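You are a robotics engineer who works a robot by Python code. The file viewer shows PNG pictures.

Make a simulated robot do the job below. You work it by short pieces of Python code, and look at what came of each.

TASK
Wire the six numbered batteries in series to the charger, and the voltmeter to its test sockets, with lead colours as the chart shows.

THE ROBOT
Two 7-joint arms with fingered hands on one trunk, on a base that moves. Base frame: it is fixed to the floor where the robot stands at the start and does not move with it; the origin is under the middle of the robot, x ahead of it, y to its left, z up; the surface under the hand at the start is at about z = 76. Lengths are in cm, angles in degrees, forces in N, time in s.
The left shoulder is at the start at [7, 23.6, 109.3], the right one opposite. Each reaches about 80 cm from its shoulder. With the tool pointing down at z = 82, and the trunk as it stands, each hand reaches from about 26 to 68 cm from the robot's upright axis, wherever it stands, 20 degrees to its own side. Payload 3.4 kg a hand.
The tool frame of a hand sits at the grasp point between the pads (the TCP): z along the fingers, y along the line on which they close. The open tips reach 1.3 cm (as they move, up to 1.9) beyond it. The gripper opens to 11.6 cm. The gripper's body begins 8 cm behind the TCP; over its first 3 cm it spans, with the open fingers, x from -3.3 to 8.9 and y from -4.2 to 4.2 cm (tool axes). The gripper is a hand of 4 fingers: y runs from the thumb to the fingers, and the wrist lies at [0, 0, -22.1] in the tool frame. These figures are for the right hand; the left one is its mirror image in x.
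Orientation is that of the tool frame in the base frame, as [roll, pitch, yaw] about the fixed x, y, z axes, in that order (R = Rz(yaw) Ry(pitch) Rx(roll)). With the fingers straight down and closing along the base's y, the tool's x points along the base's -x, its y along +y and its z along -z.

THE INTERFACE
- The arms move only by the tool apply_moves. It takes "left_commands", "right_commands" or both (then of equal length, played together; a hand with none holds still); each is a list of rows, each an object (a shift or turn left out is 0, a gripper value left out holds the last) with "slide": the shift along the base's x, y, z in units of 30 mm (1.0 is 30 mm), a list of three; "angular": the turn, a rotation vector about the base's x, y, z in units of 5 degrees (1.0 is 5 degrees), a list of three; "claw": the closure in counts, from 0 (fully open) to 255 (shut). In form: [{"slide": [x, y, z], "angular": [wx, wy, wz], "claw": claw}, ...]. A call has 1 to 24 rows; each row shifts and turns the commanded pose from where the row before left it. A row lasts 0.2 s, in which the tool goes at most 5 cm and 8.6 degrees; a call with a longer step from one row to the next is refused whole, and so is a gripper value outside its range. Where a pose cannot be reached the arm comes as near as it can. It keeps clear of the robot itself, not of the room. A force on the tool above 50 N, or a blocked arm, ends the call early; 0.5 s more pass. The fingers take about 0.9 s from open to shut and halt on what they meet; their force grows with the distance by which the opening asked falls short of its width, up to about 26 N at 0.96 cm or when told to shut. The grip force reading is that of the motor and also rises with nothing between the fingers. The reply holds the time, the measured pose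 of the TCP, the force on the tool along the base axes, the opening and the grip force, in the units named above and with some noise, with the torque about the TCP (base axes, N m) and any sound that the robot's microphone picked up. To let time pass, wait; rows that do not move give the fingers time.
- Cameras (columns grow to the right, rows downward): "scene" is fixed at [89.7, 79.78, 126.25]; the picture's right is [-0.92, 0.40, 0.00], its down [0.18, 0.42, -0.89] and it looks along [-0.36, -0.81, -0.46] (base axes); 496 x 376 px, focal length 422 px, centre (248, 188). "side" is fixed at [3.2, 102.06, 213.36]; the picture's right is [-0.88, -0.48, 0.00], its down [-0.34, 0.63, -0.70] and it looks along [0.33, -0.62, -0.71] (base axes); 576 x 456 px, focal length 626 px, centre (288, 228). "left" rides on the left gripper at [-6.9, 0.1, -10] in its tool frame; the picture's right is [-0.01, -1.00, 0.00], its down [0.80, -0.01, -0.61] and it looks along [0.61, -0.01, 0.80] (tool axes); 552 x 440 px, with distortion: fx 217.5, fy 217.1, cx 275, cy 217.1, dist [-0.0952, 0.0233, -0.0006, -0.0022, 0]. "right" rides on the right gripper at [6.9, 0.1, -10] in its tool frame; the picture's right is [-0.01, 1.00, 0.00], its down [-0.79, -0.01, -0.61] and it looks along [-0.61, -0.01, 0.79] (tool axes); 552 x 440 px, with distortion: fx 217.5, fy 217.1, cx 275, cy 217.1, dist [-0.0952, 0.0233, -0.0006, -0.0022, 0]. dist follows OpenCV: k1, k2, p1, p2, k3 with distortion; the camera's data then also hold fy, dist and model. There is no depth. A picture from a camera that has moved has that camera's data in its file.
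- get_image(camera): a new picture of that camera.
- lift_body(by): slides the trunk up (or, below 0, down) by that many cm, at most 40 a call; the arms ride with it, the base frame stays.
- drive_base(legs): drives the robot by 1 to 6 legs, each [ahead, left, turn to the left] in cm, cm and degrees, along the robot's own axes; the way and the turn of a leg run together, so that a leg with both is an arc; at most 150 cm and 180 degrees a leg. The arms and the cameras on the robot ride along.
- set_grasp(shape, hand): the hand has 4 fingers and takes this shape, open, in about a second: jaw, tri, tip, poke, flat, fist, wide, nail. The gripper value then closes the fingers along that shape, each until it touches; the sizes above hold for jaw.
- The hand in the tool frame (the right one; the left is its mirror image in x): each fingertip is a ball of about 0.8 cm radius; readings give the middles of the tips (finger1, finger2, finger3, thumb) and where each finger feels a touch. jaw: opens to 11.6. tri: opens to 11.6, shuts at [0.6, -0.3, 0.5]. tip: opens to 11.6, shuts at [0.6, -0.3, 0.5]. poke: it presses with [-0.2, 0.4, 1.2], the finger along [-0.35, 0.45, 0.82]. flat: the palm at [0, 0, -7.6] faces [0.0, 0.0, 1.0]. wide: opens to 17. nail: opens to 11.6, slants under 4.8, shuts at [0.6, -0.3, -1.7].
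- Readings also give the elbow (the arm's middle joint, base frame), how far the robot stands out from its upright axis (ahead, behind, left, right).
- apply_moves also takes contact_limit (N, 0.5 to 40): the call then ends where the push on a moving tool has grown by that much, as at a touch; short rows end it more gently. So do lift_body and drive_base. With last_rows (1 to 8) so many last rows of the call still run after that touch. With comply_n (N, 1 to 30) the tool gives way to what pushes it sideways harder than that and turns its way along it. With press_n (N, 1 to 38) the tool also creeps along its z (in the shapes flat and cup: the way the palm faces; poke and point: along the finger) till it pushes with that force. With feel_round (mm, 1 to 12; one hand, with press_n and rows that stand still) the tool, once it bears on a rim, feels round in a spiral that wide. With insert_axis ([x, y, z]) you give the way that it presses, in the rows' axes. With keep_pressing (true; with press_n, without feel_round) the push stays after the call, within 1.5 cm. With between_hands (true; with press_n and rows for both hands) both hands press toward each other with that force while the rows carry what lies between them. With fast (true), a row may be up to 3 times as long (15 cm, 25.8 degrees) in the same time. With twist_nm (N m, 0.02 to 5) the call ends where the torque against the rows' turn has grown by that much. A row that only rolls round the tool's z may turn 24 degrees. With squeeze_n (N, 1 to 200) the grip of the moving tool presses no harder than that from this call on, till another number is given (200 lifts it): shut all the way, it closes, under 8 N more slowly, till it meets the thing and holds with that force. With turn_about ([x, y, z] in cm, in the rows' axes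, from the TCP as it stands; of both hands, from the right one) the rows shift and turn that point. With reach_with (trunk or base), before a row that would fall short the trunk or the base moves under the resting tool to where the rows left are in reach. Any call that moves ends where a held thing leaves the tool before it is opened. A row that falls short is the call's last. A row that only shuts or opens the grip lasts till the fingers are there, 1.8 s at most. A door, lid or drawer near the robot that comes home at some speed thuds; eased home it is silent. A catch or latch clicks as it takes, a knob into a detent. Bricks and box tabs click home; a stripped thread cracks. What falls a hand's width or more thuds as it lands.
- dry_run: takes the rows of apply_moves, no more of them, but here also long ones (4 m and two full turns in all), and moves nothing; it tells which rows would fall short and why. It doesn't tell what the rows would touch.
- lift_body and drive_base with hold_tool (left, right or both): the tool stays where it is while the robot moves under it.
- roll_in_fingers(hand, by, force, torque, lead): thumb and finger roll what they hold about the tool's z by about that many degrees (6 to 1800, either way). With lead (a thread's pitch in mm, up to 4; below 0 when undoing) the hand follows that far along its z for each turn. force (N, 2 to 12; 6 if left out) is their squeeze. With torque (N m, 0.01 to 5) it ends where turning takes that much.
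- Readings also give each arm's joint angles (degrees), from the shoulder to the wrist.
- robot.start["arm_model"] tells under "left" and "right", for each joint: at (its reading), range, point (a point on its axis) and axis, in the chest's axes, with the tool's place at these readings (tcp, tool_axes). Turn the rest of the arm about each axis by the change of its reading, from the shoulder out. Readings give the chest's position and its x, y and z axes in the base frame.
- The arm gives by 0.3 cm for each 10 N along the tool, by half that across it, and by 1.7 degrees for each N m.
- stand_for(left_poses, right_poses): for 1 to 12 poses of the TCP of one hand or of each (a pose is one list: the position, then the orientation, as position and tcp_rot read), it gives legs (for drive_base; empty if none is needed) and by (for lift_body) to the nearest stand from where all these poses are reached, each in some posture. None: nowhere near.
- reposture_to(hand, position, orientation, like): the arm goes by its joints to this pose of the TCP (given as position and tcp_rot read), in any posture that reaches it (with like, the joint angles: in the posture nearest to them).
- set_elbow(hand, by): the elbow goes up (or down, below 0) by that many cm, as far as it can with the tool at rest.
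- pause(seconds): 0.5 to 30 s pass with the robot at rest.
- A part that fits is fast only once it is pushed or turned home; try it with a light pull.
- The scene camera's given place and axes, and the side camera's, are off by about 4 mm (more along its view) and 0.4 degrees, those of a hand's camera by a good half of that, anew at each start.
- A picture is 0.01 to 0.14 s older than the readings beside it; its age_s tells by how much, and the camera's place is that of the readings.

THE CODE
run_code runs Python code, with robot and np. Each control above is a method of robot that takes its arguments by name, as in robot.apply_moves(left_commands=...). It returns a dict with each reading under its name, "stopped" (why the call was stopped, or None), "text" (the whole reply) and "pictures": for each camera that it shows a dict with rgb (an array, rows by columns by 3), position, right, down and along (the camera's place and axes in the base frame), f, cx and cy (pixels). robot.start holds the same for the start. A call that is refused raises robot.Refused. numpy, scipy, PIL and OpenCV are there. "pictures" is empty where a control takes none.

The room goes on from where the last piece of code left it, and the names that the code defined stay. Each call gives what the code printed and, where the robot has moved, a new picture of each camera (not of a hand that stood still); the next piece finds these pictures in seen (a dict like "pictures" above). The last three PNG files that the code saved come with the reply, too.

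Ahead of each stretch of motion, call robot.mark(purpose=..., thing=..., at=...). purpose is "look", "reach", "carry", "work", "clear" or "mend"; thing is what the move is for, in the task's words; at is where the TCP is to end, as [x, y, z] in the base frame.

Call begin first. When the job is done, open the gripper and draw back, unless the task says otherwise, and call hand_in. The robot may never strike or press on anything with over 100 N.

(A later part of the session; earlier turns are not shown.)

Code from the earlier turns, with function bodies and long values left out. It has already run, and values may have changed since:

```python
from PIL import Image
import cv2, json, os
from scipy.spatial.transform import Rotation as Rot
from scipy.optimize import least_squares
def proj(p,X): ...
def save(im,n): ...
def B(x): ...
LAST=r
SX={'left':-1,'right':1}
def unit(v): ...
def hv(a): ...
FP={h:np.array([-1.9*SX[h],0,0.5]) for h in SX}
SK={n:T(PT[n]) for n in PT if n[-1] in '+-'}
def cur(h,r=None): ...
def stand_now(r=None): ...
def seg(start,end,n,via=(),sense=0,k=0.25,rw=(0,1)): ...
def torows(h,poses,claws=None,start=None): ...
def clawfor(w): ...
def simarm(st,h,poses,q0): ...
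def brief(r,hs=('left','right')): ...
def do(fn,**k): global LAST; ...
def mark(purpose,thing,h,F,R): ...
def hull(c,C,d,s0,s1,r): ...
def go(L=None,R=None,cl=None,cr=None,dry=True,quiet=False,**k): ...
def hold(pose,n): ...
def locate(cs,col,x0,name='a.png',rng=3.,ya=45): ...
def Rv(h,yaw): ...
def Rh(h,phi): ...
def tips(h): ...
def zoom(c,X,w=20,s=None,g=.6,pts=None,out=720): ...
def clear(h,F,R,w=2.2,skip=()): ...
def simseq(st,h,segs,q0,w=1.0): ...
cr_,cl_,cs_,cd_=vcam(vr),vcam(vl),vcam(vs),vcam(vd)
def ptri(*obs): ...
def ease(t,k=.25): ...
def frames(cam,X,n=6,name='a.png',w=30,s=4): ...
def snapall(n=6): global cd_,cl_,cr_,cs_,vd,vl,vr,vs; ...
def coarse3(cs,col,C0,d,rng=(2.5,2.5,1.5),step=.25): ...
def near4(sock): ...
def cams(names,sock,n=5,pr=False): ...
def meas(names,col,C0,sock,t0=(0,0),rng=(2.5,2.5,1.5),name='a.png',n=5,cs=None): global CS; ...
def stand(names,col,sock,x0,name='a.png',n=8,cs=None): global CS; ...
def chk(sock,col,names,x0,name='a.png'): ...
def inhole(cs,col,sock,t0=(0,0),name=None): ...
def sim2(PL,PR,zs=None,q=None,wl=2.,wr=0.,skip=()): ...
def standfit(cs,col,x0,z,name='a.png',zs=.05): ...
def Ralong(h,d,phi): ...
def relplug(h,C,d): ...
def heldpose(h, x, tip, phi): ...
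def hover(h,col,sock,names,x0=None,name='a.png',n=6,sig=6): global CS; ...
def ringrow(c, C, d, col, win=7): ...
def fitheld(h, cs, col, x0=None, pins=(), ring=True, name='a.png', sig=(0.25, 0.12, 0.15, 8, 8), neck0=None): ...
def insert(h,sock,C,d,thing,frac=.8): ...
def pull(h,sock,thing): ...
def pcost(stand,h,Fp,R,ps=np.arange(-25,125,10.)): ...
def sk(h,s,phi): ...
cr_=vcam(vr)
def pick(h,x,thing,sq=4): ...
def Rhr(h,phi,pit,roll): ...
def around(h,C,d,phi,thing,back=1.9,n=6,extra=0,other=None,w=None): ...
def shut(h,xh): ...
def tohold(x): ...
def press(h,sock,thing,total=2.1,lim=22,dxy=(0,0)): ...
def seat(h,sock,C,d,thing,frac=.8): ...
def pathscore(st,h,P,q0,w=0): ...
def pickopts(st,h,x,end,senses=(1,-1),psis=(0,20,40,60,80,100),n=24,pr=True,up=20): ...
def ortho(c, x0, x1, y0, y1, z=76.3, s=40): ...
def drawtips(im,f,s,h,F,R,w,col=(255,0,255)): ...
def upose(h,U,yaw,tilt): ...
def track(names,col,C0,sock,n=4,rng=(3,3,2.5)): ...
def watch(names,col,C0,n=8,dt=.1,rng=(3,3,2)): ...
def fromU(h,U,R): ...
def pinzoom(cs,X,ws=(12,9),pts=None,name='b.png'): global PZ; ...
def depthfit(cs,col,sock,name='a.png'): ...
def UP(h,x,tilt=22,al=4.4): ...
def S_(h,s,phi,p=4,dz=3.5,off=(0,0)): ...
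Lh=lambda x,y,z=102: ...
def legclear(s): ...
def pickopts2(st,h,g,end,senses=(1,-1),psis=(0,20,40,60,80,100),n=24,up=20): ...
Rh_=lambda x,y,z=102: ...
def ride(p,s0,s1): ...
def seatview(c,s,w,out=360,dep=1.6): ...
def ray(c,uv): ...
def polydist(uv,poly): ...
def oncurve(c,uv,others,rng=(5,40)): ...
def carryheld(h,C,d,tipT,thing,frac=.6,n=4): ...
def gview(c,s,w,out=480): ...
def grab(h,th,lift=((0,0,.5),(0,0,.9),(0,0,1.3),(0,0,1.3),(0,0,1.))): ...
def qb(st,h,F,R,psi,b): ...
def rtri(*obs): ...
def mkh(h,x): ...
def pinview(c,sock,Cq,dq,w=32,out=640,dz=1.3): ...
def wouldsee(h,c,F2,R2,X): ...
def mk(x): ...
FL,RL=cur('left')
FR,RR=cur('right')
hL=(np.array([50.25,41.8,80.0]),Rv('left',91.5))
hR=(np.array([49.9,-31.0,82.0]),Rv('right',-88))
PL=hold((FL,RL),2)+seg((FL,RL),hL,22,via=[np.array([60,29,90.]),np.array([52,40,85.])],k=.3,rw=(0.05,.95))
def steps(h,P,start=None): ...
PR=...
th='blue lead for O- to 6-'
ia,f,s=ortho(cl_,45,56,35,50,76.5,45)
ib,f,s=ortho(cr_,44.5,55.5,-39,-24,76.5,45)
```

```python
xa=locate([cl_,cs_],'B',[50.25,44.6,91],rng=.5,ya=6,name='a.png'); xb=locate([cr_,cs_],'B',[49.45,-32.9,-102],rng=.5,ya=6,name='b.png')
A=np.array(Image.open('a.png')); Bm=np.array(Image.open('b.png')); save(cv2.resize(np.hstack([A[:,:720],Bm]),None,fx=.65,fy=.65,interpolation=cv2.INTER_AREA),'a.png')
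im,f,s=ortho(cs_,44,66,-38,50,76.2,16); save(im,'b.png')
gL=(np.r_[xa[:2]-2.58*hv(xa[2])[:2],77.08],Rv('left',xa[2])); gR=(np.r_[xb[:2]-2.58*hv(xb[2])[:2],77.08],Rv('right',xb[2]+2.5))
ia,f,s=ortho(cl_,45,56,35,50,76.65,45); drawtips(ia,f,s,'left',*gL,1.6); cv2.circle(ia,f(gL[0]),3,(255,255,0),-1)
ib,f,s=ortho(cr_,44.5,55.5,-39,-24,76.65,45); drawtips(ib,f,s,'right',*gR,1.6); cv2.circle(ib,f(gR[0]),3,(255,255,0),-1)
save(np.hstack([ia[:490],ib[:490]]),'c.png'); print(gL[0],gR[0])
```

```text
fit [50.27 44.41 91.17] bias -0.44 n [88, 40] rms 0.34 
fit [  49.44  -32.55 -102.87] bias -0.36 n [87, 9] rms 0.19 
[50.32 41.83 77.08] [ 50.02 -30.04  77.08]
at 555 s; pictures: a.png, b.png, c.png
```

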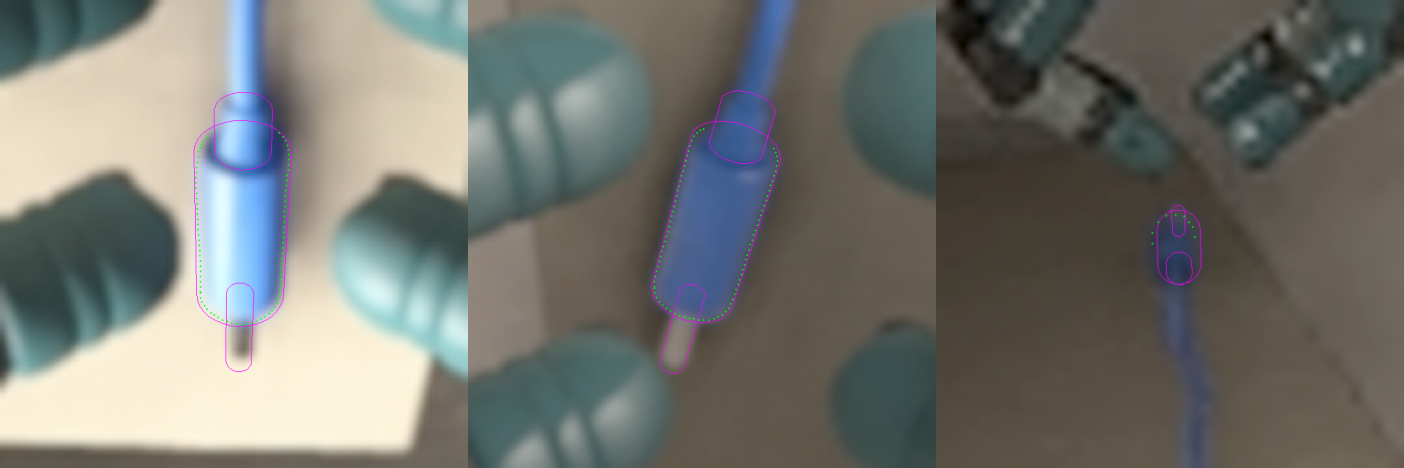

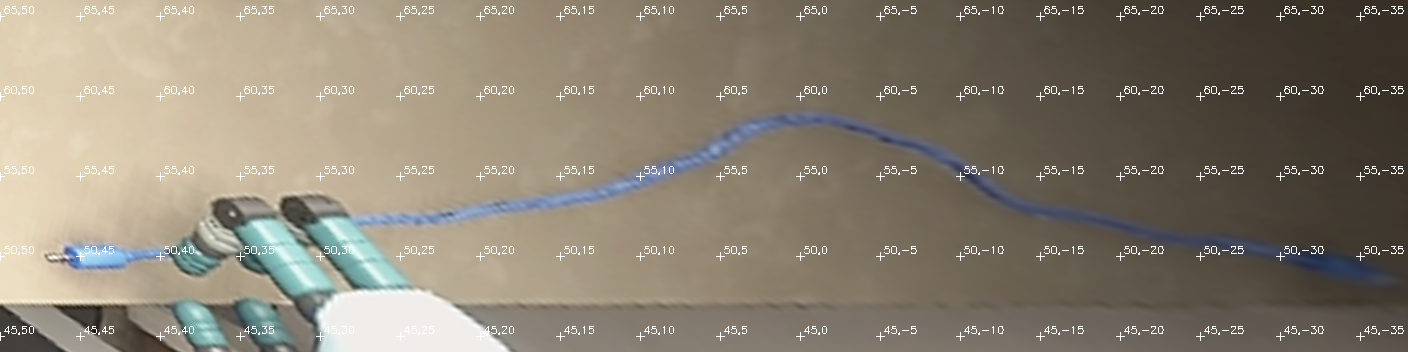

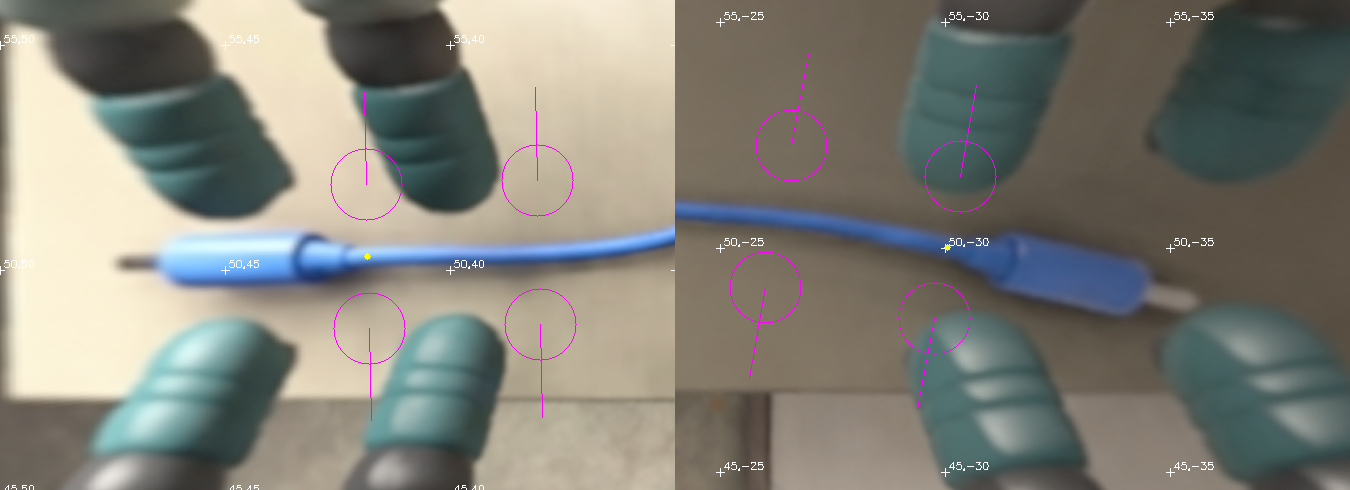

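```python
gL=(np.array([50.30,41.93,77.08]),Rv('left',91.2)); gR=(np.array([50.0,-30.08,77.08]),Rv('right',-100.5))
FL,RL=cur('left'); FR,RR=cur('right')
PL=seg((FL,RL),gL,7,via=[np.r_[gL[0][:2],79]],k=.5,rw=(0,.6)); PR=seg((FR,RR),gR,7,via=[np.r_[gR[0][:2],80.5],np.r_[gR[0][:2],78.5]],k=.5,rw=(0,.6))
sim2(PL,PR,wl=1.6,wr=1.6)
mark('reach',th,'right',*gR); go(L=PL,R=PR)
snapall(5)
ia,f,s=ortho(cl_,45,56,35,50,76.65,45); drawtips(ia,f,s,'left',*cur('left'),1.6); cv2.circle(ia,f(cur('left')[0]),3,(255,255,0),-1)
ib,f,s=ortho(cr_,44.5,55.5,-39,-24,76.65,45); drawtips(ib,f,s,'right',*cur('right'),1.6); cv2.circle(ib,f(cur('right')[0]),3,(255,255,0),-1)
save(np.hstack([ia[:490],ib[:490]]),'c.png')
```

```text
left [ 13  40 -51 117  35 -91  43] psi 57 m 20 j 1 arm {} hand {'table': 0.2}
   right [-47  23  43 112  44 -84  -2] psi 34 m 13 j 4 arm {} hand {'table': 0.2}
   between 47.2 (row 3)
t 557.3 stopped: None stand [ 22.73  17.52  13.28 120.61]
  left F [50.41 41.84 77.1 ] z [ 0. -0. -1.] w 1.58 g 0.1 f [ 0.01 -0.1  -0.2 ] q [ 12  40 -51 117  35 -91  43] el [26.6 59.4 99.1]
  right F [ 50.07 -29.9   77.23] z [-0.01  0.   -1.  ] w 1.69 g 0.1 f [0.28 0.85 0.6 ] q [-47  22  43 113  44 -85  -2] el [ 21.3 -19.5 102.3]
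at 557 s; pictures: scene, right, left, side, c.png
```

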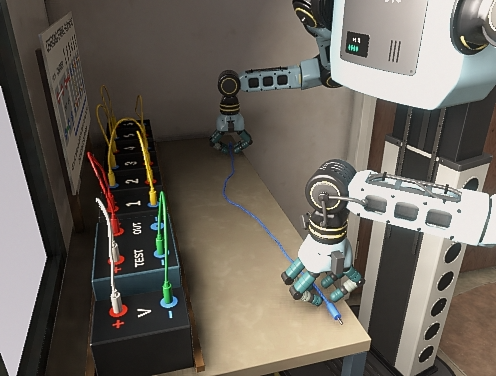

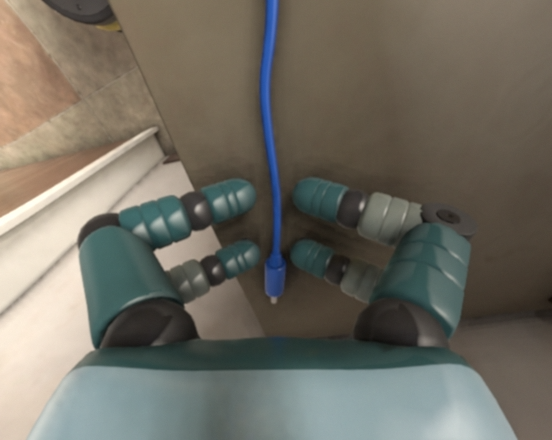

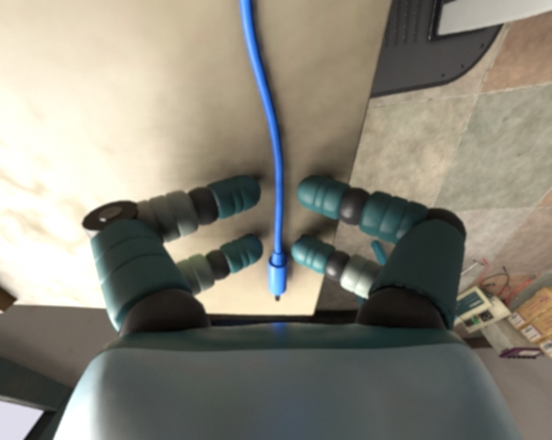

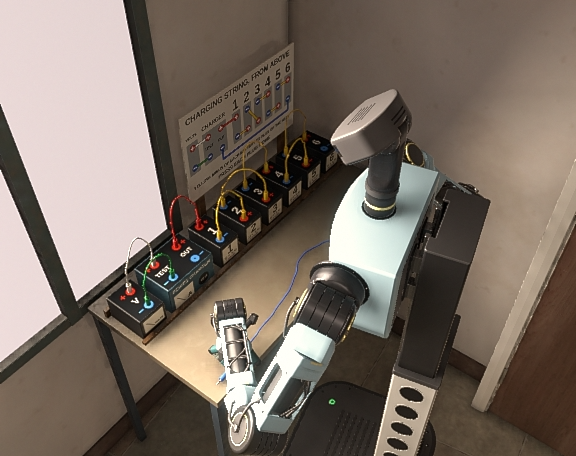

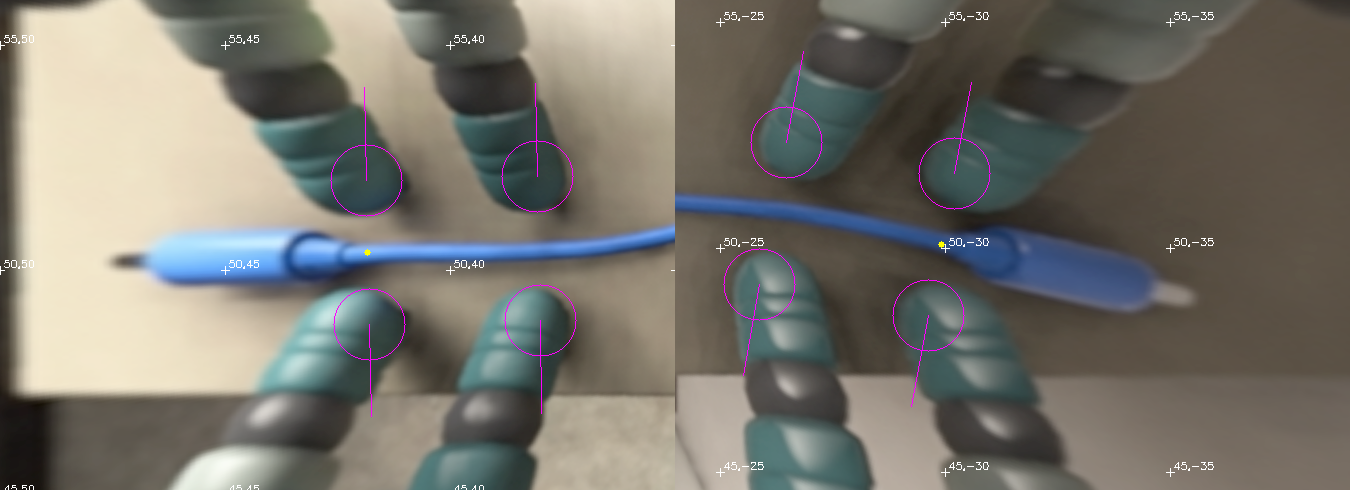

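```python
def rowsfor(v): return [{'slide':(B(np.array(v,float))/3).tolist()},{},{'claw':255},{'claw':255},{},{}]
r=do('apply_moves',left_commands=rowsfor([-.03,.16,0]),right_commands=rowsfor([-.03,-.15,0]),press_n=4.,squeeze_n=200); brief(r); tips('left'); tips('right')
FL,RL=cur('left'); FR,RR=cur('right')
mark('carry',th,'left',FL+[0,-.5,4],RL)
lift=np.cumsum([.5,.9,1.2,1.1]); 
go(L=[(FL+[0,-.12*z,z],RL) for z in lift],R=[(FR+[0,.12*z,z],RR) for z in lift]); tips('left'); tips('right')
snapall(5)
xl,Cl,dl=fitheld('left',[cl_,cs_],'B',[2.5,0,.3,0,3],sig=(.4,.15,.3,8,8),ring=False,name='a.png')
xr,Cr,dr=fitheld('right',[cr_],'B',[2.5,0,.3,0,3],sig=(.4,.15,.3,8,8),ring=False,name='b.png')
```

```text
t 559.8 stopped: None stand [ 22.72  17.54  13.28 120.6 ]
  left F [50.35 42.04 76.87] z [ 0. -0. -1.] w 0.0 g 15.4 f [-0.21 -0.09  3.33] q [ 12  41 -51 117  35 -91  43] el [26.7 59.5 99.2]
  right F [ 50.07 -30.14  76.97] z [-0.01  0.   -1.  ] w 0.0 g 5.1 f [-0.07  0.03  2.19] q [-47  22  43 112  44 -85  -3] el [ 21.2 -19.3 102.2]
    left_touch : [None, [2.11, 0.28, -1.66], None, None]
    right_touch : [None, [-2.37, -0.02, -1.61], [-2.19, -0.38, -1.51], None]
   tips [[-1.86, 0.67, -1.76], [1.86, 0.53, -1.87], [1.92, -0.59, -1.89], [-1.93, -0.46, -1.64]] touch [None, [2.11, 0.28, -1.66], None, None]
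   tips [[1.88, 0.72, -1.76], [-1.9, 0.63, -1.77], [-1.96, -0.77, -1.8], [1.87, -0.39, -1.69]] touch [None, [-2.37, -0.02, -1.61], [-2.19, -0.38, -1.51], None]
t 561.3 stopped: None stand [ 22.74  17.52  13.28 120.61]
  left F [50.24 41.57 80.47] z [ 0. -0. -1.] w 0.0 g 12.0 f [ 0.65  0.4  -0.4 ] q [ 14  41 -49 122  37 -96  45] el [27.1 59.6 99.7]
  right F [ 49.94 -29.75  80.58] z [-0.01  0.   -1.  ] w 0.0 g 5.1 f [1.1  0.77 0.1 ] q [-49  22  47 118  46 -90  -1] el [ 21.2 -19.8 103. ]
    left_touch : [None, None, [2.34, -0.17, -1.73], None]
    right_touch : [None, None, [-2.3, -0.36, -1.44], None]
   tips [[-1.86, 0.67, -1.76], [1.82, 0.59, -1.76], [2.0, -0.59, -1.76], [-1.93, -0.46, -1.64]] touch [None, None, [2.34, -0.17, -1.73], None]
   tips [[1.94, 0.68, -1.63], [-1.9, 0.63, -1.77], [-1.96, -0.77, -1.8], [1.9, -0.46, -1.69]] touch [None, None, [-2.3, -0.36, -1.44], None]
held [  2.89  -0.78   2.41  14.89 -35.56  -0.36] n [29, 13] rms 0.84 
held [  2.61   0.29   0.27 -15.16   5.45  -0.2 ] n [55] rms 0.27
at 561 s; pictures: scene, right, left, side, a.png, b.png
```

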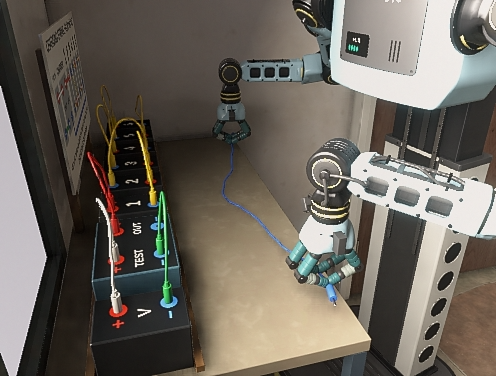

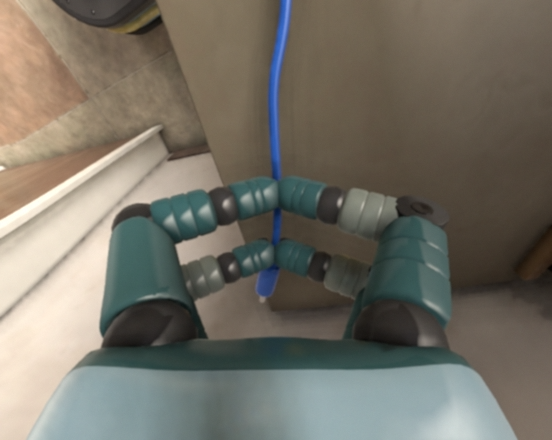

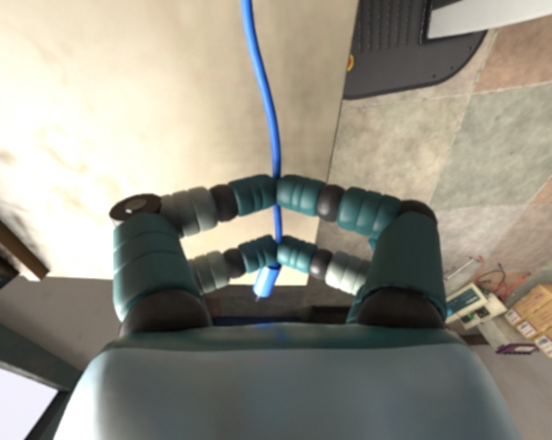

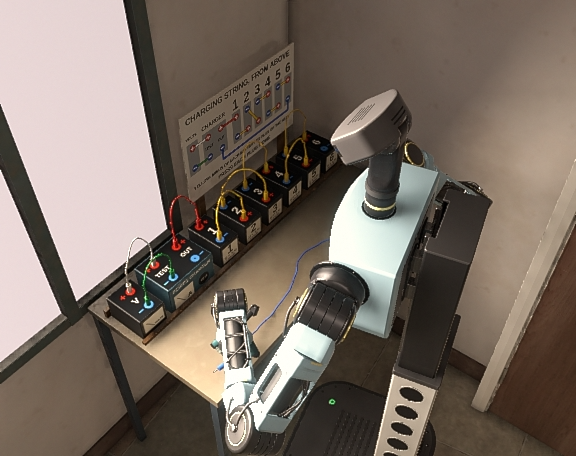

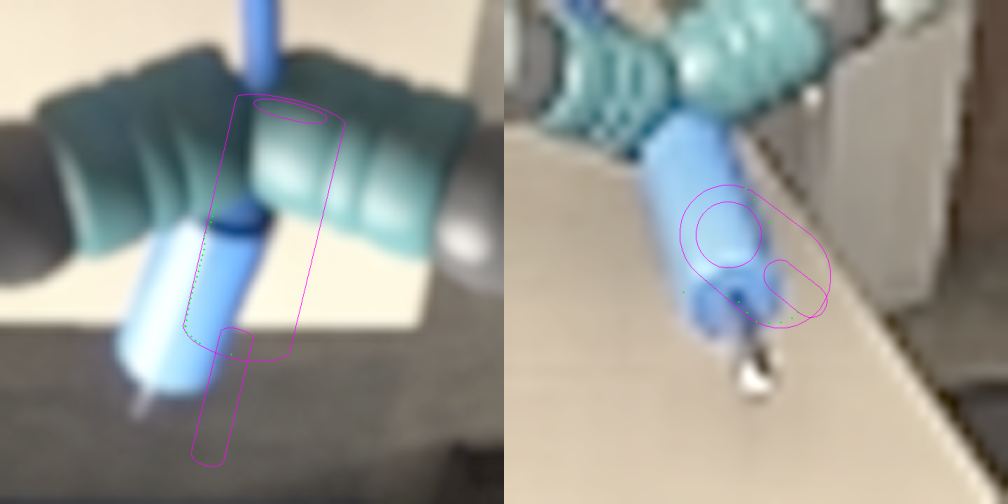

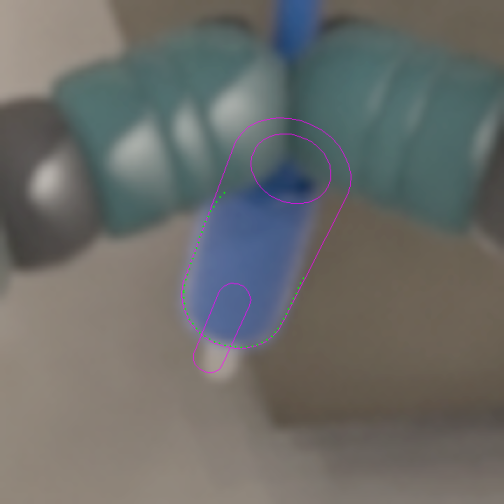

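```python
def ovl(c,Cq,dq,w=45,out=630,g=.8):
    im,(x0,y0,s)=zoom(c,Cq+.4*dq,w,g=g,out=out); f=lambda Pq:np.round((Pq-[x0,y0]+.5)*s-.5).astype(np.int32)
    for s0,s1,r in((-1.4,1.4,.65),(1.4,3,.2),(-1.41,-1.4,.43)): cv2.polylines(im,[f(hull(c,Cq,dq,s0,s1,r))],True,(255,0,255),1)
    return cv2.resize(im,(out,out))
xl=np.array([2.65,.1,.25,15,6.]); Cl,dl=mkh('left',xl); xr=np.array([2.61,.15,.27,-12.5,5.5]); Cr,dr=mkh('right',xr)
save(np.hstack([ovl(cl_,Cl,dl),ovl(cs_,Cl,dl,21),ovl(cr_,Cr,dr)]),'a.png')
FL,RL=cur('left'); FR,RR=cur('right')
eL=heldpose('left',xl,SK['O-']+[0,0,1.6],-8); eR=heldpose('right',xr,np.array([68.5,-28,88.]),-8)
print(eL[0],eL[1][:,2],eR[0],eR[1][:,2])
PL=seg((FL,RL),eL,24,via=[np.array([53,35,85.]),np.array([60,26,95.]),np.array([70,27,95.])],k=.25,rw=(0,.85))
PR=seg((FR,RR),eR,24,via=[np.array([50.5,-28,86.]),np.array([58,-26,93.])],k=.25,rw=(0,.95))
print(steps('left',PL),steps('right',PR))
sim2(PL,PR,wl=0,wr=0)
up=lambda h,p:p[0]+p[1]@np.array([3.8*SX[h],0,0])
print('span',np.round([np.linalg.norm(up('left',a)-up('right',b)) for a,b in zip(PL,PR)],1))
def tipof(h,p,x): dd=p[1]@unit([-SX[h],x[3]/57.3,x[4]/57.3]); return p[0]+(x[0]+3)*dd
print('tipz',np.round([tipof('left',p,xl)[2] for p in PL],1),np.round([tipof('right',p,xr)[2] for p in PR],1))
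print(np.round([tipof('left',p,xl) for p in PL[14:]],1))
print(robot.dry_run(left_commands=torows('left',PL),right_commands=torows('right',PR))['text'])
```

```text
[76.44 26.28 93.24] [ 0.98 -0.15 -0.1 ] [ 68.57 -27.3   93.53] [ 0.98 -0.15 -0.09]
(np.float64(2.58), np.float64(8.27)) (np.float64(1.63), np.float64(6.65))
   left [  1  -5 -31  98 -29 -19 130] psi 10 m 10 j 8 arm {} hand {'T-': 1.9}
   right [-16 -13  60 120  76 -41  12] psi -18 m 7 j 4 arm {} hand {}
   between 25.8 (row 19)
span [63.6 63.2 62.5 61.6 60.4 58.9 57.5 56.2 55.2 54.3 53.6 53.1 52.8 52.7 52.7 53.  53.2 53.6 53.9 54.1 54.2 54.3 54.3 54.3]
tipz [80.  80.2 80.7 81.3 82.1 83.1 84.1 85.  85.8 86.5 87.1 87.6 87.9 88.1 88.3 88.4 88.4 88.4 88.2 88.  87.9 87.7 87.6 87.6] [80.1 80.3 80.6 81.1 81.6 82.2 82.8 83.4 83.9 84.4 84.9 85.3 85.7 86.  86.4 86.7 87.  87.3 87.6 87.7 87.8 87.9 87.9 87.9]
[[65.2 29.4 88.3]
 [67.4 28.4 88.4]
 [69.4 27.6 88.4]
 [71.4 27.1 88.4]
 [73.1 26.7 88.2]
 [74.4 26.5 88. ]
 [75.3 26.4 87.9]
 [76.  26.3 87.7]
 [76.3 26.3 87.6]
 [76.4 26.3 87.6]]
every row is in reach
left fingertips at the last pose, as now bent (base frame): [[80.4, 16.4, 96.8], [79.7, 15.6, 93.2], [79.3, 14.5, 93.5], [80.1, 15.3, 97.1]]
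right fingertips at the last pose, as now bent (base frame): [[64.6, -36.9, 97.5], [63.9, -37.5, 93.8], [64.2, -36.2, 93.5], [64.8, -35.8, 97.2]]
at 561 s; pictures: scene, side, a.png
```

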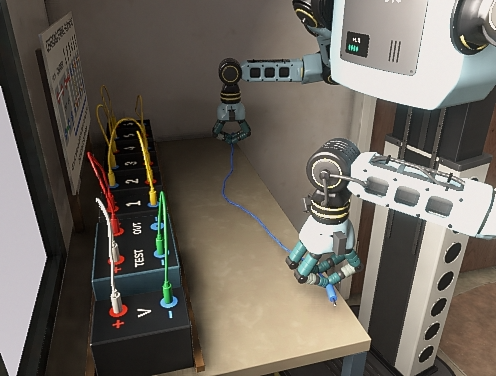

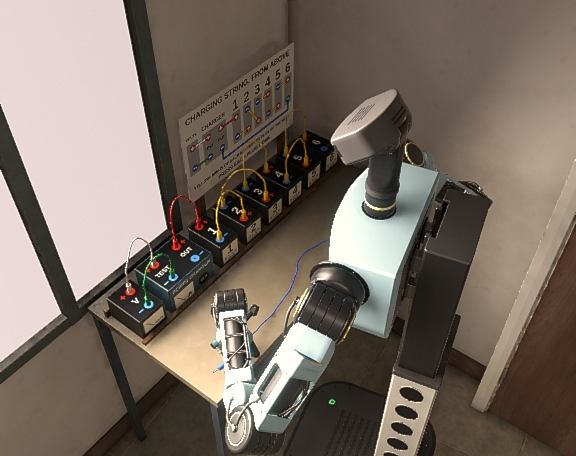

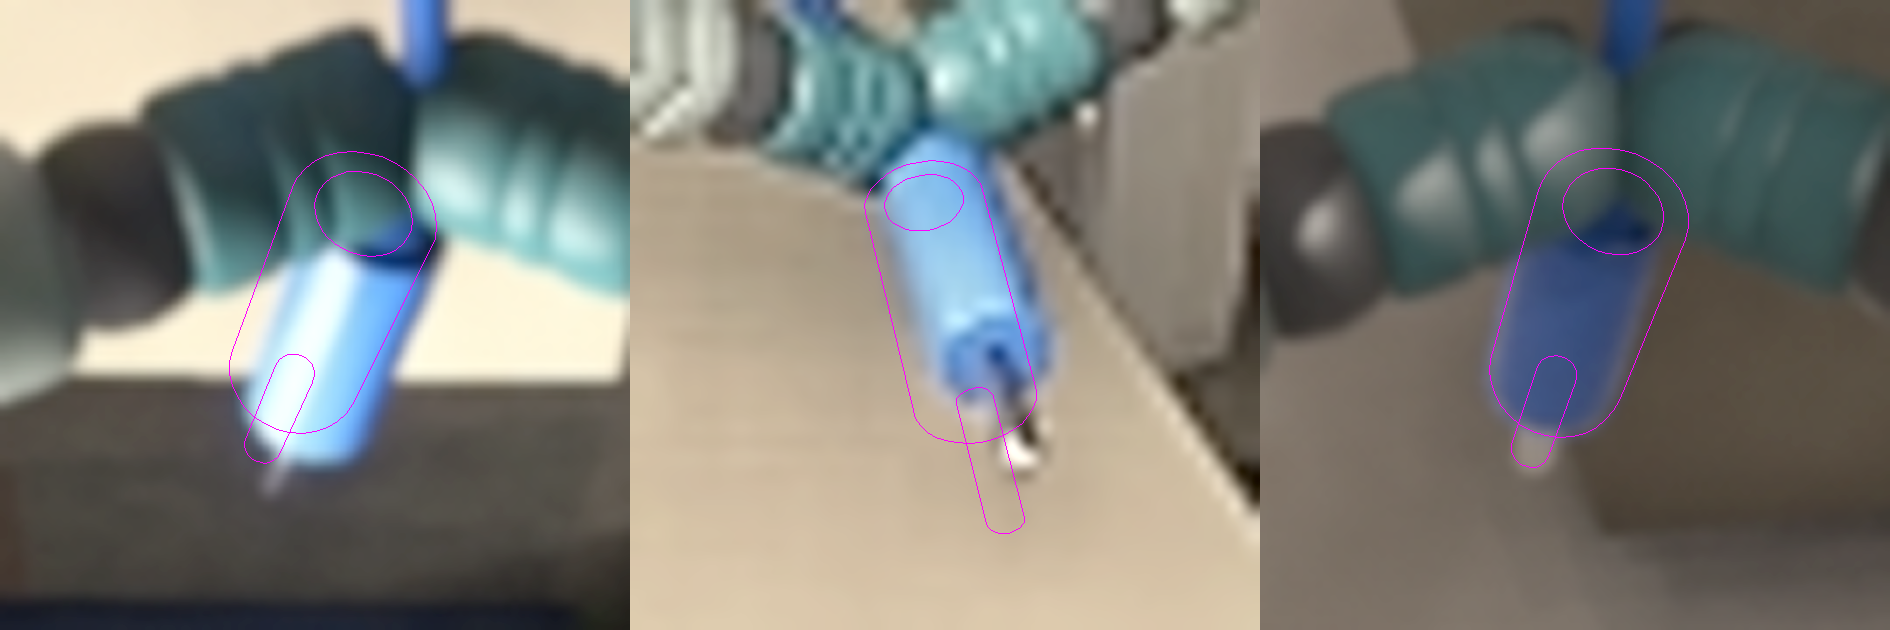

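```python
def zuv(c,Cq,dq,w,out,p):
    u,v=proj(c,B(Cq+.4*dq))[0]; x0,y0=int(round(u-w)),int(round(v-w)); s=out/(2*w); return np.array([x0+(p[0]+.5)/s-.5,y0+(p[1]+.5)/s-.5])
def fitpts(h,obs,x0,sig=(.25,.15,.3,10,10)):
    x0=np.array(x0,float)
    def res(x):
        Cq,dq=mkh(h,x); r=[]
        for c,s,uv in obs:
            if s is None:
                a,b=proj(c,B([Cq-dq,Cq+dq])); t=unit(b-a); r.append([((uv-a)@[-t[1],t[0]])/.4])
            else: r.append((proj(c,B(Cq+s*dq))[0]-uv)/.5)
        return np.concatenate(r+[(x-x0)/sig])
    o=least_squares(res,x0); print(np.round(o.x,2),np.round(o.fun,1)); return o.x
obs=[(cl_,2.85,zuv(cl_,Cl,dl,45,630,(270,484))),(cl_,None,zuv(cl_,Cl,dl,45,630,(360,280))),(cs_,2.85,zuv(cs_,Cl,dl,21,630,(390,455))),(cs_,1.4,zuv(cs_,Cl,dl,21,630,(367,352))),(cs_,None,zuv(cs_,Cl,dl,21,630,(315,190)))]
xl=fitpts('left',obs,[2.6,.1,.2,12,0]); Cl,dl=mkh('left',xl)
save(np.hstack([ovl(cl_,Cl,dl),ovl(cs_,Cl,dl,21),ovl(cd_,Cl,dl,15)]),'a.png')
```

```text
[ 2.55 -0.03  0.02 15.4   1.97] [ 0.8  0.4  0.3 -0.8  0.2 -1.4  0.5 -0.8 -0.2 -0.9 -0.6  0.3  0.2]
at 561 s; pictures: a.png
```

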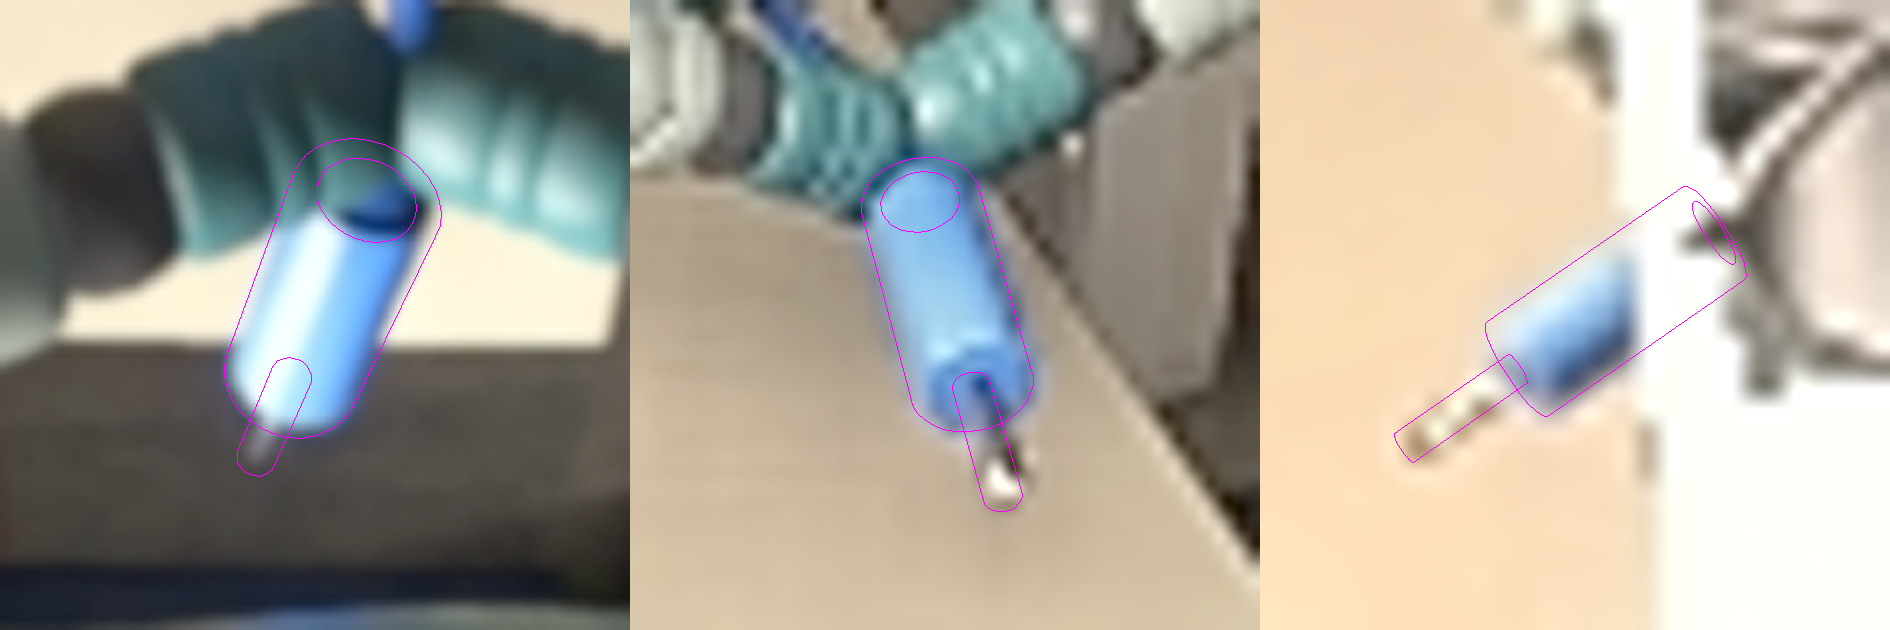

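```python
eR=heldpose('right',tohold(xr),np.array([68.5,-28,88.]),-8)
PR=seg((FR,RR),eR,24,via=[np.array([50.5,-28,86.]),np.array([58,-26,93.])],k=.25,rw=(0,.95))
for ph in (-14,-8,0,6):
    eL=heldpose('left',tohold(xl),SK['O-']+[0,0,1.5],ph)
    PL=seg((FL,RL),eL,24,via=[np.array([53,35,85.]),np.array([60,26,95.]),np.array([70,27,95.])],k=.25,rw=(0,.9))
    print(ph,eL[0],steps('left',PL)); qL,qR=sim2(PL,PR,wl=0,wr=0)
    Fh=SK['O-']+[0,0,3.45]
    simseq(stand_now(),'left',[('ins',seg(eL,(eL[0]-[0,0,2.1],eL[1]),4)),('regrip',seg((eL[0]-[0,0,2.1],eL[1]),(Fh+[0,0,1.3],Rh('left',ph)),4)),('press',[(Fh,Rh('left',ph))])],qL,1.7)
```

```text
-14 [76.33 25.75 93.17] (np.float64(2.58), np.float64(7.74))
   left [  1  -3 -30  96 -12 -11 114] psi 11 m 10 j 8 arm {} hand {'T-': 2.0}
   right [-16 -12  61 120  76 -42  12] psi -18 m 7 j 4 arm {} hand {}
   between 27.0 (row 21)
   ins q [  1  -3 -30  93 -17  -8 119] psi 11..11 m 19 j 1 arm {} hand {'charger': 2.6, 'T-': 0.4}
   regrip q [  0  -5 -29  91 -27  -4 112] psi 9..11 m 18 j 5 arm {} hand {'charger': 2.8, 'T-': 0.5}
   press q [  0  -6 -27  88 -17  -1 101] psi 7..7 m 16 j 11 arm {} hand {'charger': 2.4, 'T-': 1.0}
-8 [76.32 25.75 93.17] (np.float64(2.58), np.float64(8.01))
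   left [  0  -6 -31  96 -45 -14 144] psi 9 m 10 j 8 arm {} hand {'T-': 2.4}
   right [-16 -12  61 120  76 -42  12] psi -18 m 7 j 4 arm {} hand {}
   between 25.4 (row 21)
   ins q [ -2 -10 -27  92 -47  -8 142] psi 3..8 m 13 j 1 arm {} hand {'charger': 2.6, 'T-': 0.9}
   regrip q [ -4 -14 -24  90 -61  -3 136] psi -3..2 m 8 j 5 arm {} hand {'charger': 2.8, 'T-': 1.0}
   press q [ -6 -18 -20  88 -62   2 133] psi -9..-9 m 4 j 5 arm {} hand {'charger': 2.4, 'T-': 1.5}
0 [76.32 25.74 93.17] (np.float64(2.57), np.float64(8.38))
   left [  0  -9 -33  94 -70 -21 166] psi 7 m 4 j 9 arm {} hand {}
   right [-16 -12  61 120  76 -42  12] psi -18 m 7 j 4 arm {} hand {}
   between 23.7 (row 23)
   ins q [ -7 -21 -22  90 -88  -8 171] psi -11..5 m 1 j 6 arm {} hand {'charger': 2.6, 'T-': 1.8}
   regrip q [  0 -10 -33  88 -91 -20 172] psi -9..7 m -1 j 4 arm {} hand {'charger': 2.8, 'T-': 1.9}
   press q [  3  -6 -38  85 -91 -25 178] psi 14..14 m -6 j 6 arm {} hand {'charger': 2.4, 'T-': 2.2}
6 [76.31 25.74 93.17] (np.float64(2.56), np.float64(8.67))
   left [ -6 -22 -27  91 -90 -18 172] psi -9 m 0 j 10 arm {} hand {}
   right [-16 -12  61 120  76 -42  12] psi -18 m 7 j 4 arm {} hand {}
   between 18.9 (row 23)
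   ins q [ -9 -28 -20  87  63  11  13] psi -30..-3 m -12 j 132 arm {} hand {'charger': 2.7, 'T-': 2.6}
   regrip q [ -2 -17 -30  85  77  23  -3] psi -7..-1 m 3 j 16 arm {} hand {'charger': 2.8, 'T-': 2.6}
   press q [ -1 -15 -32  82  75  25   2] psi 2..2 m 8 j 4 arm {} hand {'charger': 2.5, 'T-': 2.8}
at 561 s; pictures: none, as the robot has not moved
```

```python
eL=heldpose('left',tohold(xl),SK['O-']+[0,0,1.4],-9)
PL=seg((FL,RL),eL,24,via=[np.array([53,35,85.]),np.array([60,25.5,95.]),np.array([70,26,95.])],k=.25,rw=(0,.9))
print(steps('left',PL)); sim2(PL,PR,wl=0,wr=0); assert sim2.worst>1
mark('carry',th,'left',*eL); go(L=PL,R=PR); tips('left'); tips('right')
snapall(8)
Cl,dl=mkh('left',xl); Cr,dr=mkh('right',xr); print(Cl+3*dl-SK['O-'],dl)
save(np.hstack([ovl(cl_,Cl,dl),ovl(cs_,Cl,dl,21),ovl(cd_,Cl,dl,15)]),'a.png')
save(np.hstack([ovl(cr_,Cr,dr),ovl(cs_,Cr,dr,15)]),'b.png')
```

```text
(np.float64(2.61), np.float64(7.97))
   left [ -1  -7 -29  96 -37 -12 135] psi 7 m 10 j 8 arm {} hand {'T-': 2.3}
   right [-16 -12  61 120  76 -42  12] psi -18 m 7 j 4 arm {} hand {}
   between 25.0 (row 20)
t 566.6 stopped: None stand [ 22.8   17.49  13.28 120.57]
  left F [76.32 25.75 93.14] z [ 0.99 -0.16 -0.04] w 0.0 g 12.0 f [ 0.06  0.31 -0.7 ] q [  0  -6 -31  97 -36 -14 136] el [27.1 38.4 93.3]
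  right F [ 68.41 -27.92  93.71] z [ 0.98 -0.15 -0.1 ] w 0.0 g 5.0 f [-0.3  -0.04  0.6 ] q [-20 -10  59 120  77 -38  14] el [26.7 -3.5 94.3]
    left_touch : [None, [2.09, 0.23, -1.7], [2.28, -0.15, -1.69], None]
    right_touch : [None, [-2.3, 0.09, -1.49], [-2.32, -0.45, -1.53], None]
   tips [[-1.86, 0.67, -1.76], [1.82, 0.59, -1.76], [2.0, -0.59, -1.76], [-1.93, -0.46, -1.64]] touch [None, [2.09, 0.23, -1.7], [2.28, -0.15, -1.69], None]
   tips [[1.94, 0.68, -1.63], [-1.9, 0.63, -1.77], [-1.96, -0.77, -1.8], [1.9, -0.46, -1.69]] touch [None, [-2.3, 0.09, -1.49], [-2.32, -0.45, -1.53], None]
[-0.05  0.03  1.56] [-0.01  0.   -1.  ]
at 567 s; pictures: scene, right, left, side, a.png, b.png
```

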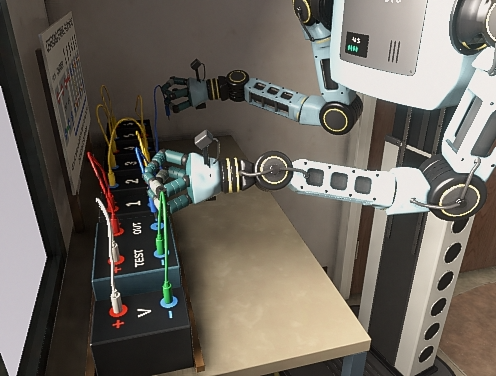

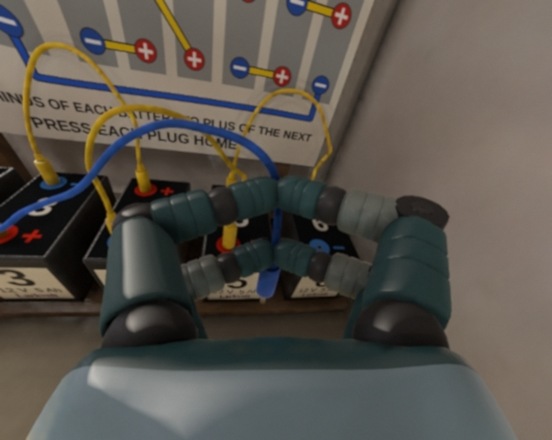

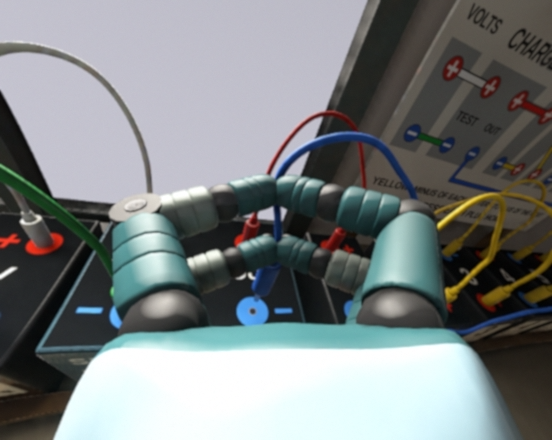

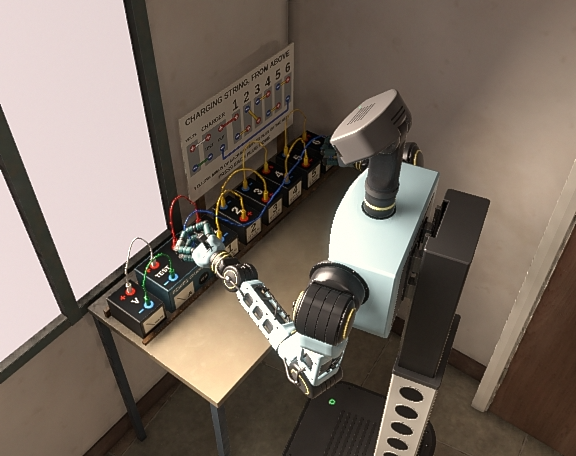

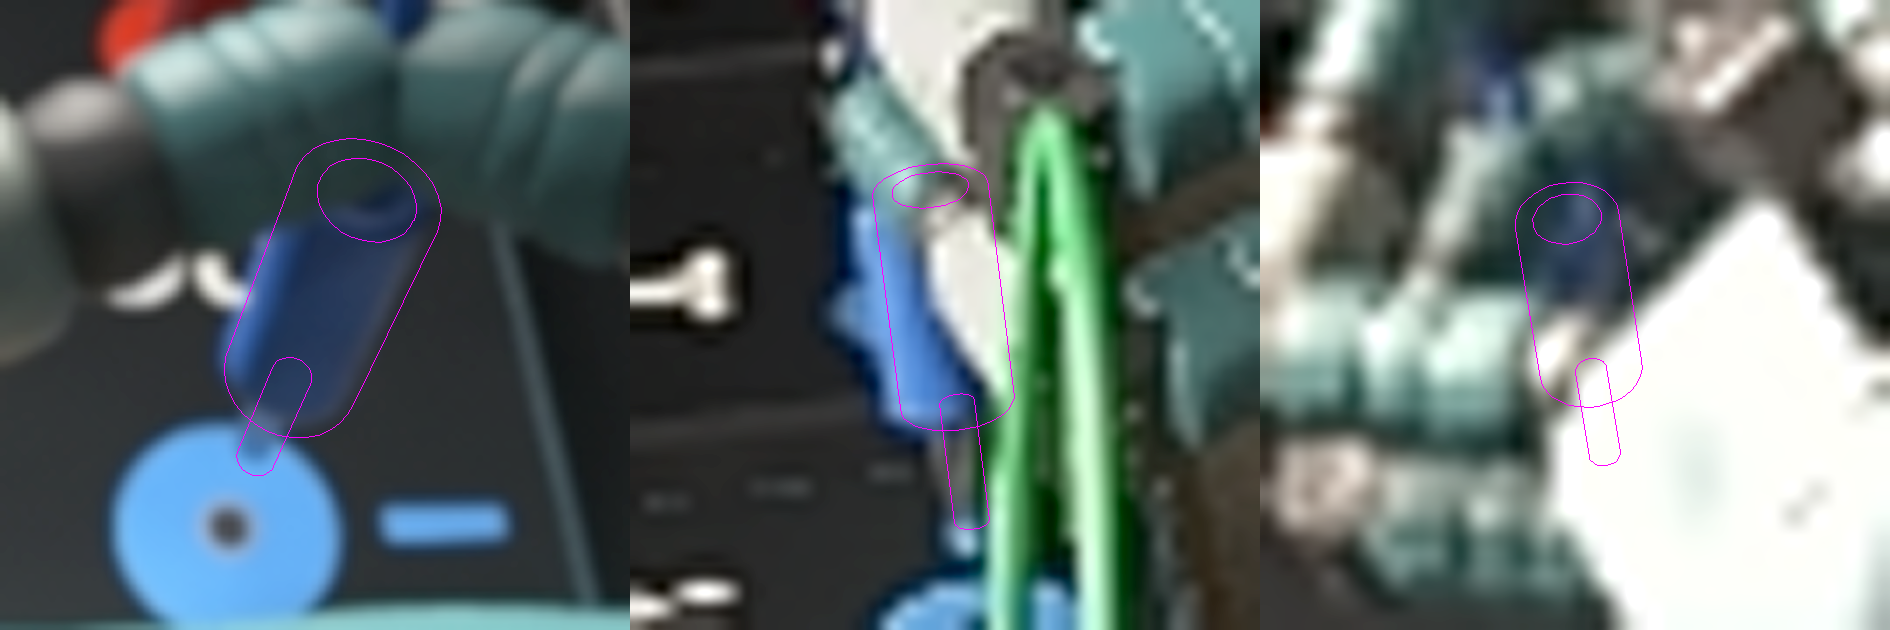

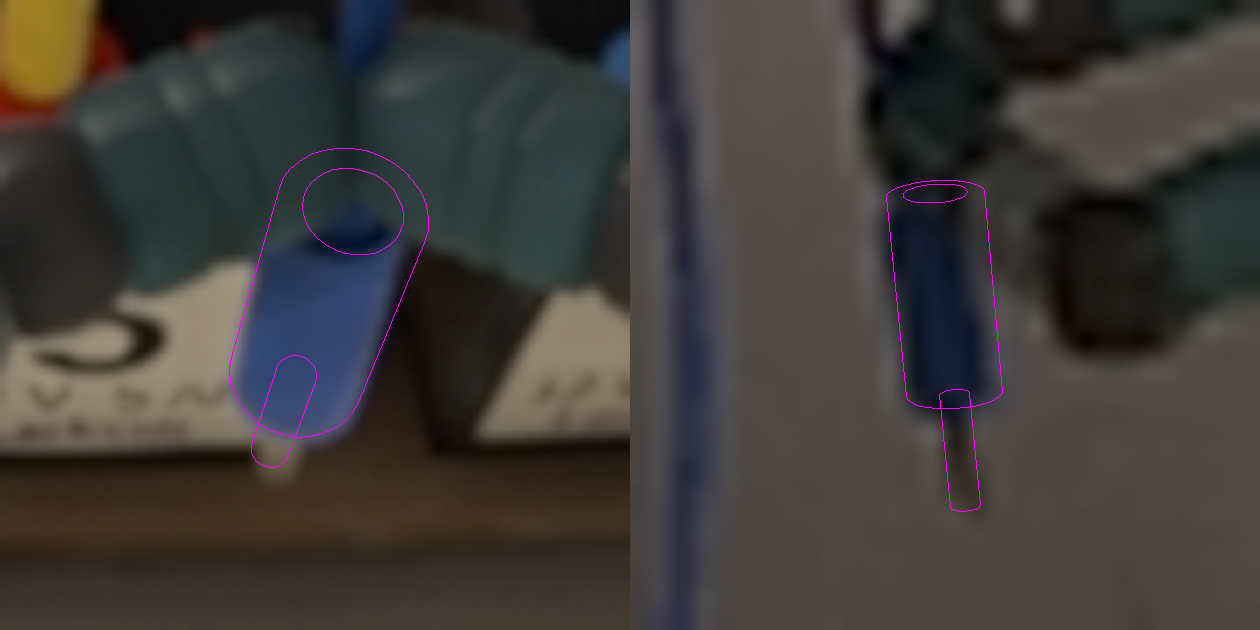

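```python
obs=[(cl_,2.85,zuv(cl_,Cl,dl,45,630,(254,449))),(cl_,None,zuv(cl_,Cl,dl,45,630,(340,255))),(cs_,2.85,zuv(cs_,Cl,dl,21,630,(334,535))),(cs_,None,zuv(cs_,Cl,dl,21,630,(320,440))),(cs_,None,zuv(cs_,Cl,dl,21,630,(288,250)))]
xl2=fitpts('left',obs,xl,sig=(.15,.1,.15,5,5))
obs=[(cr_,2.85,zuv(cr_,Cr,dr,45,630,(277,462))),(cr_,None,zuv(cr_,Cr,dr,45,630,(328,265))),(cs_,2.85,zuv(cs_,Cr,dr,15,630,(334,503))),(cs_,1.4,zuv(cs_,Cr,dr,15,630,(319,410))),(cs_,None,zuv(cs_,Cr,dr,15,630,(297,240)))]
xr2=fitpts('right',obs,xr,sig=(.15,.1,.2,5,5))
hl=zuv(cl_,Cl,dl,45,630,(229,528)); o,dv=ray(cl_,hl); print('hole by left cam',o+dv*(86.04-o[2])/dv[2]-SK['O-'])
Cl2,dl2=mkh('left',xl2); print(Cl2+3*dl2-SK['O-'],dl2)
save(np.hstack([pinview(cl_,'O-',Cl2,dl2,36,dz=2),pinview(cs_,'O-',Cl2,dl2,24,dz=2)]),'a.png')
```

```text
[ 2.78 -0.07  0.19 15.91  1.63] [-0.1  0.1 -0.3 -0.4 -1.1 -0.1  1.   1.5 -0.4  1.1  0.1 -0.1]
[  2.76   0.06   0.47 -10.77   2.28] [-0.2 -0.6  0.3  0.9  0.3  0.8 -0.4  0.5  1.  -0.9  1.   0.3 -0.6]
hole by left cam [-0.07 -0.    0.  ]
[0.08 0.02 1.34] [-0.01  0.01 -1.  ]
at 567 s; pictures: a.png
```

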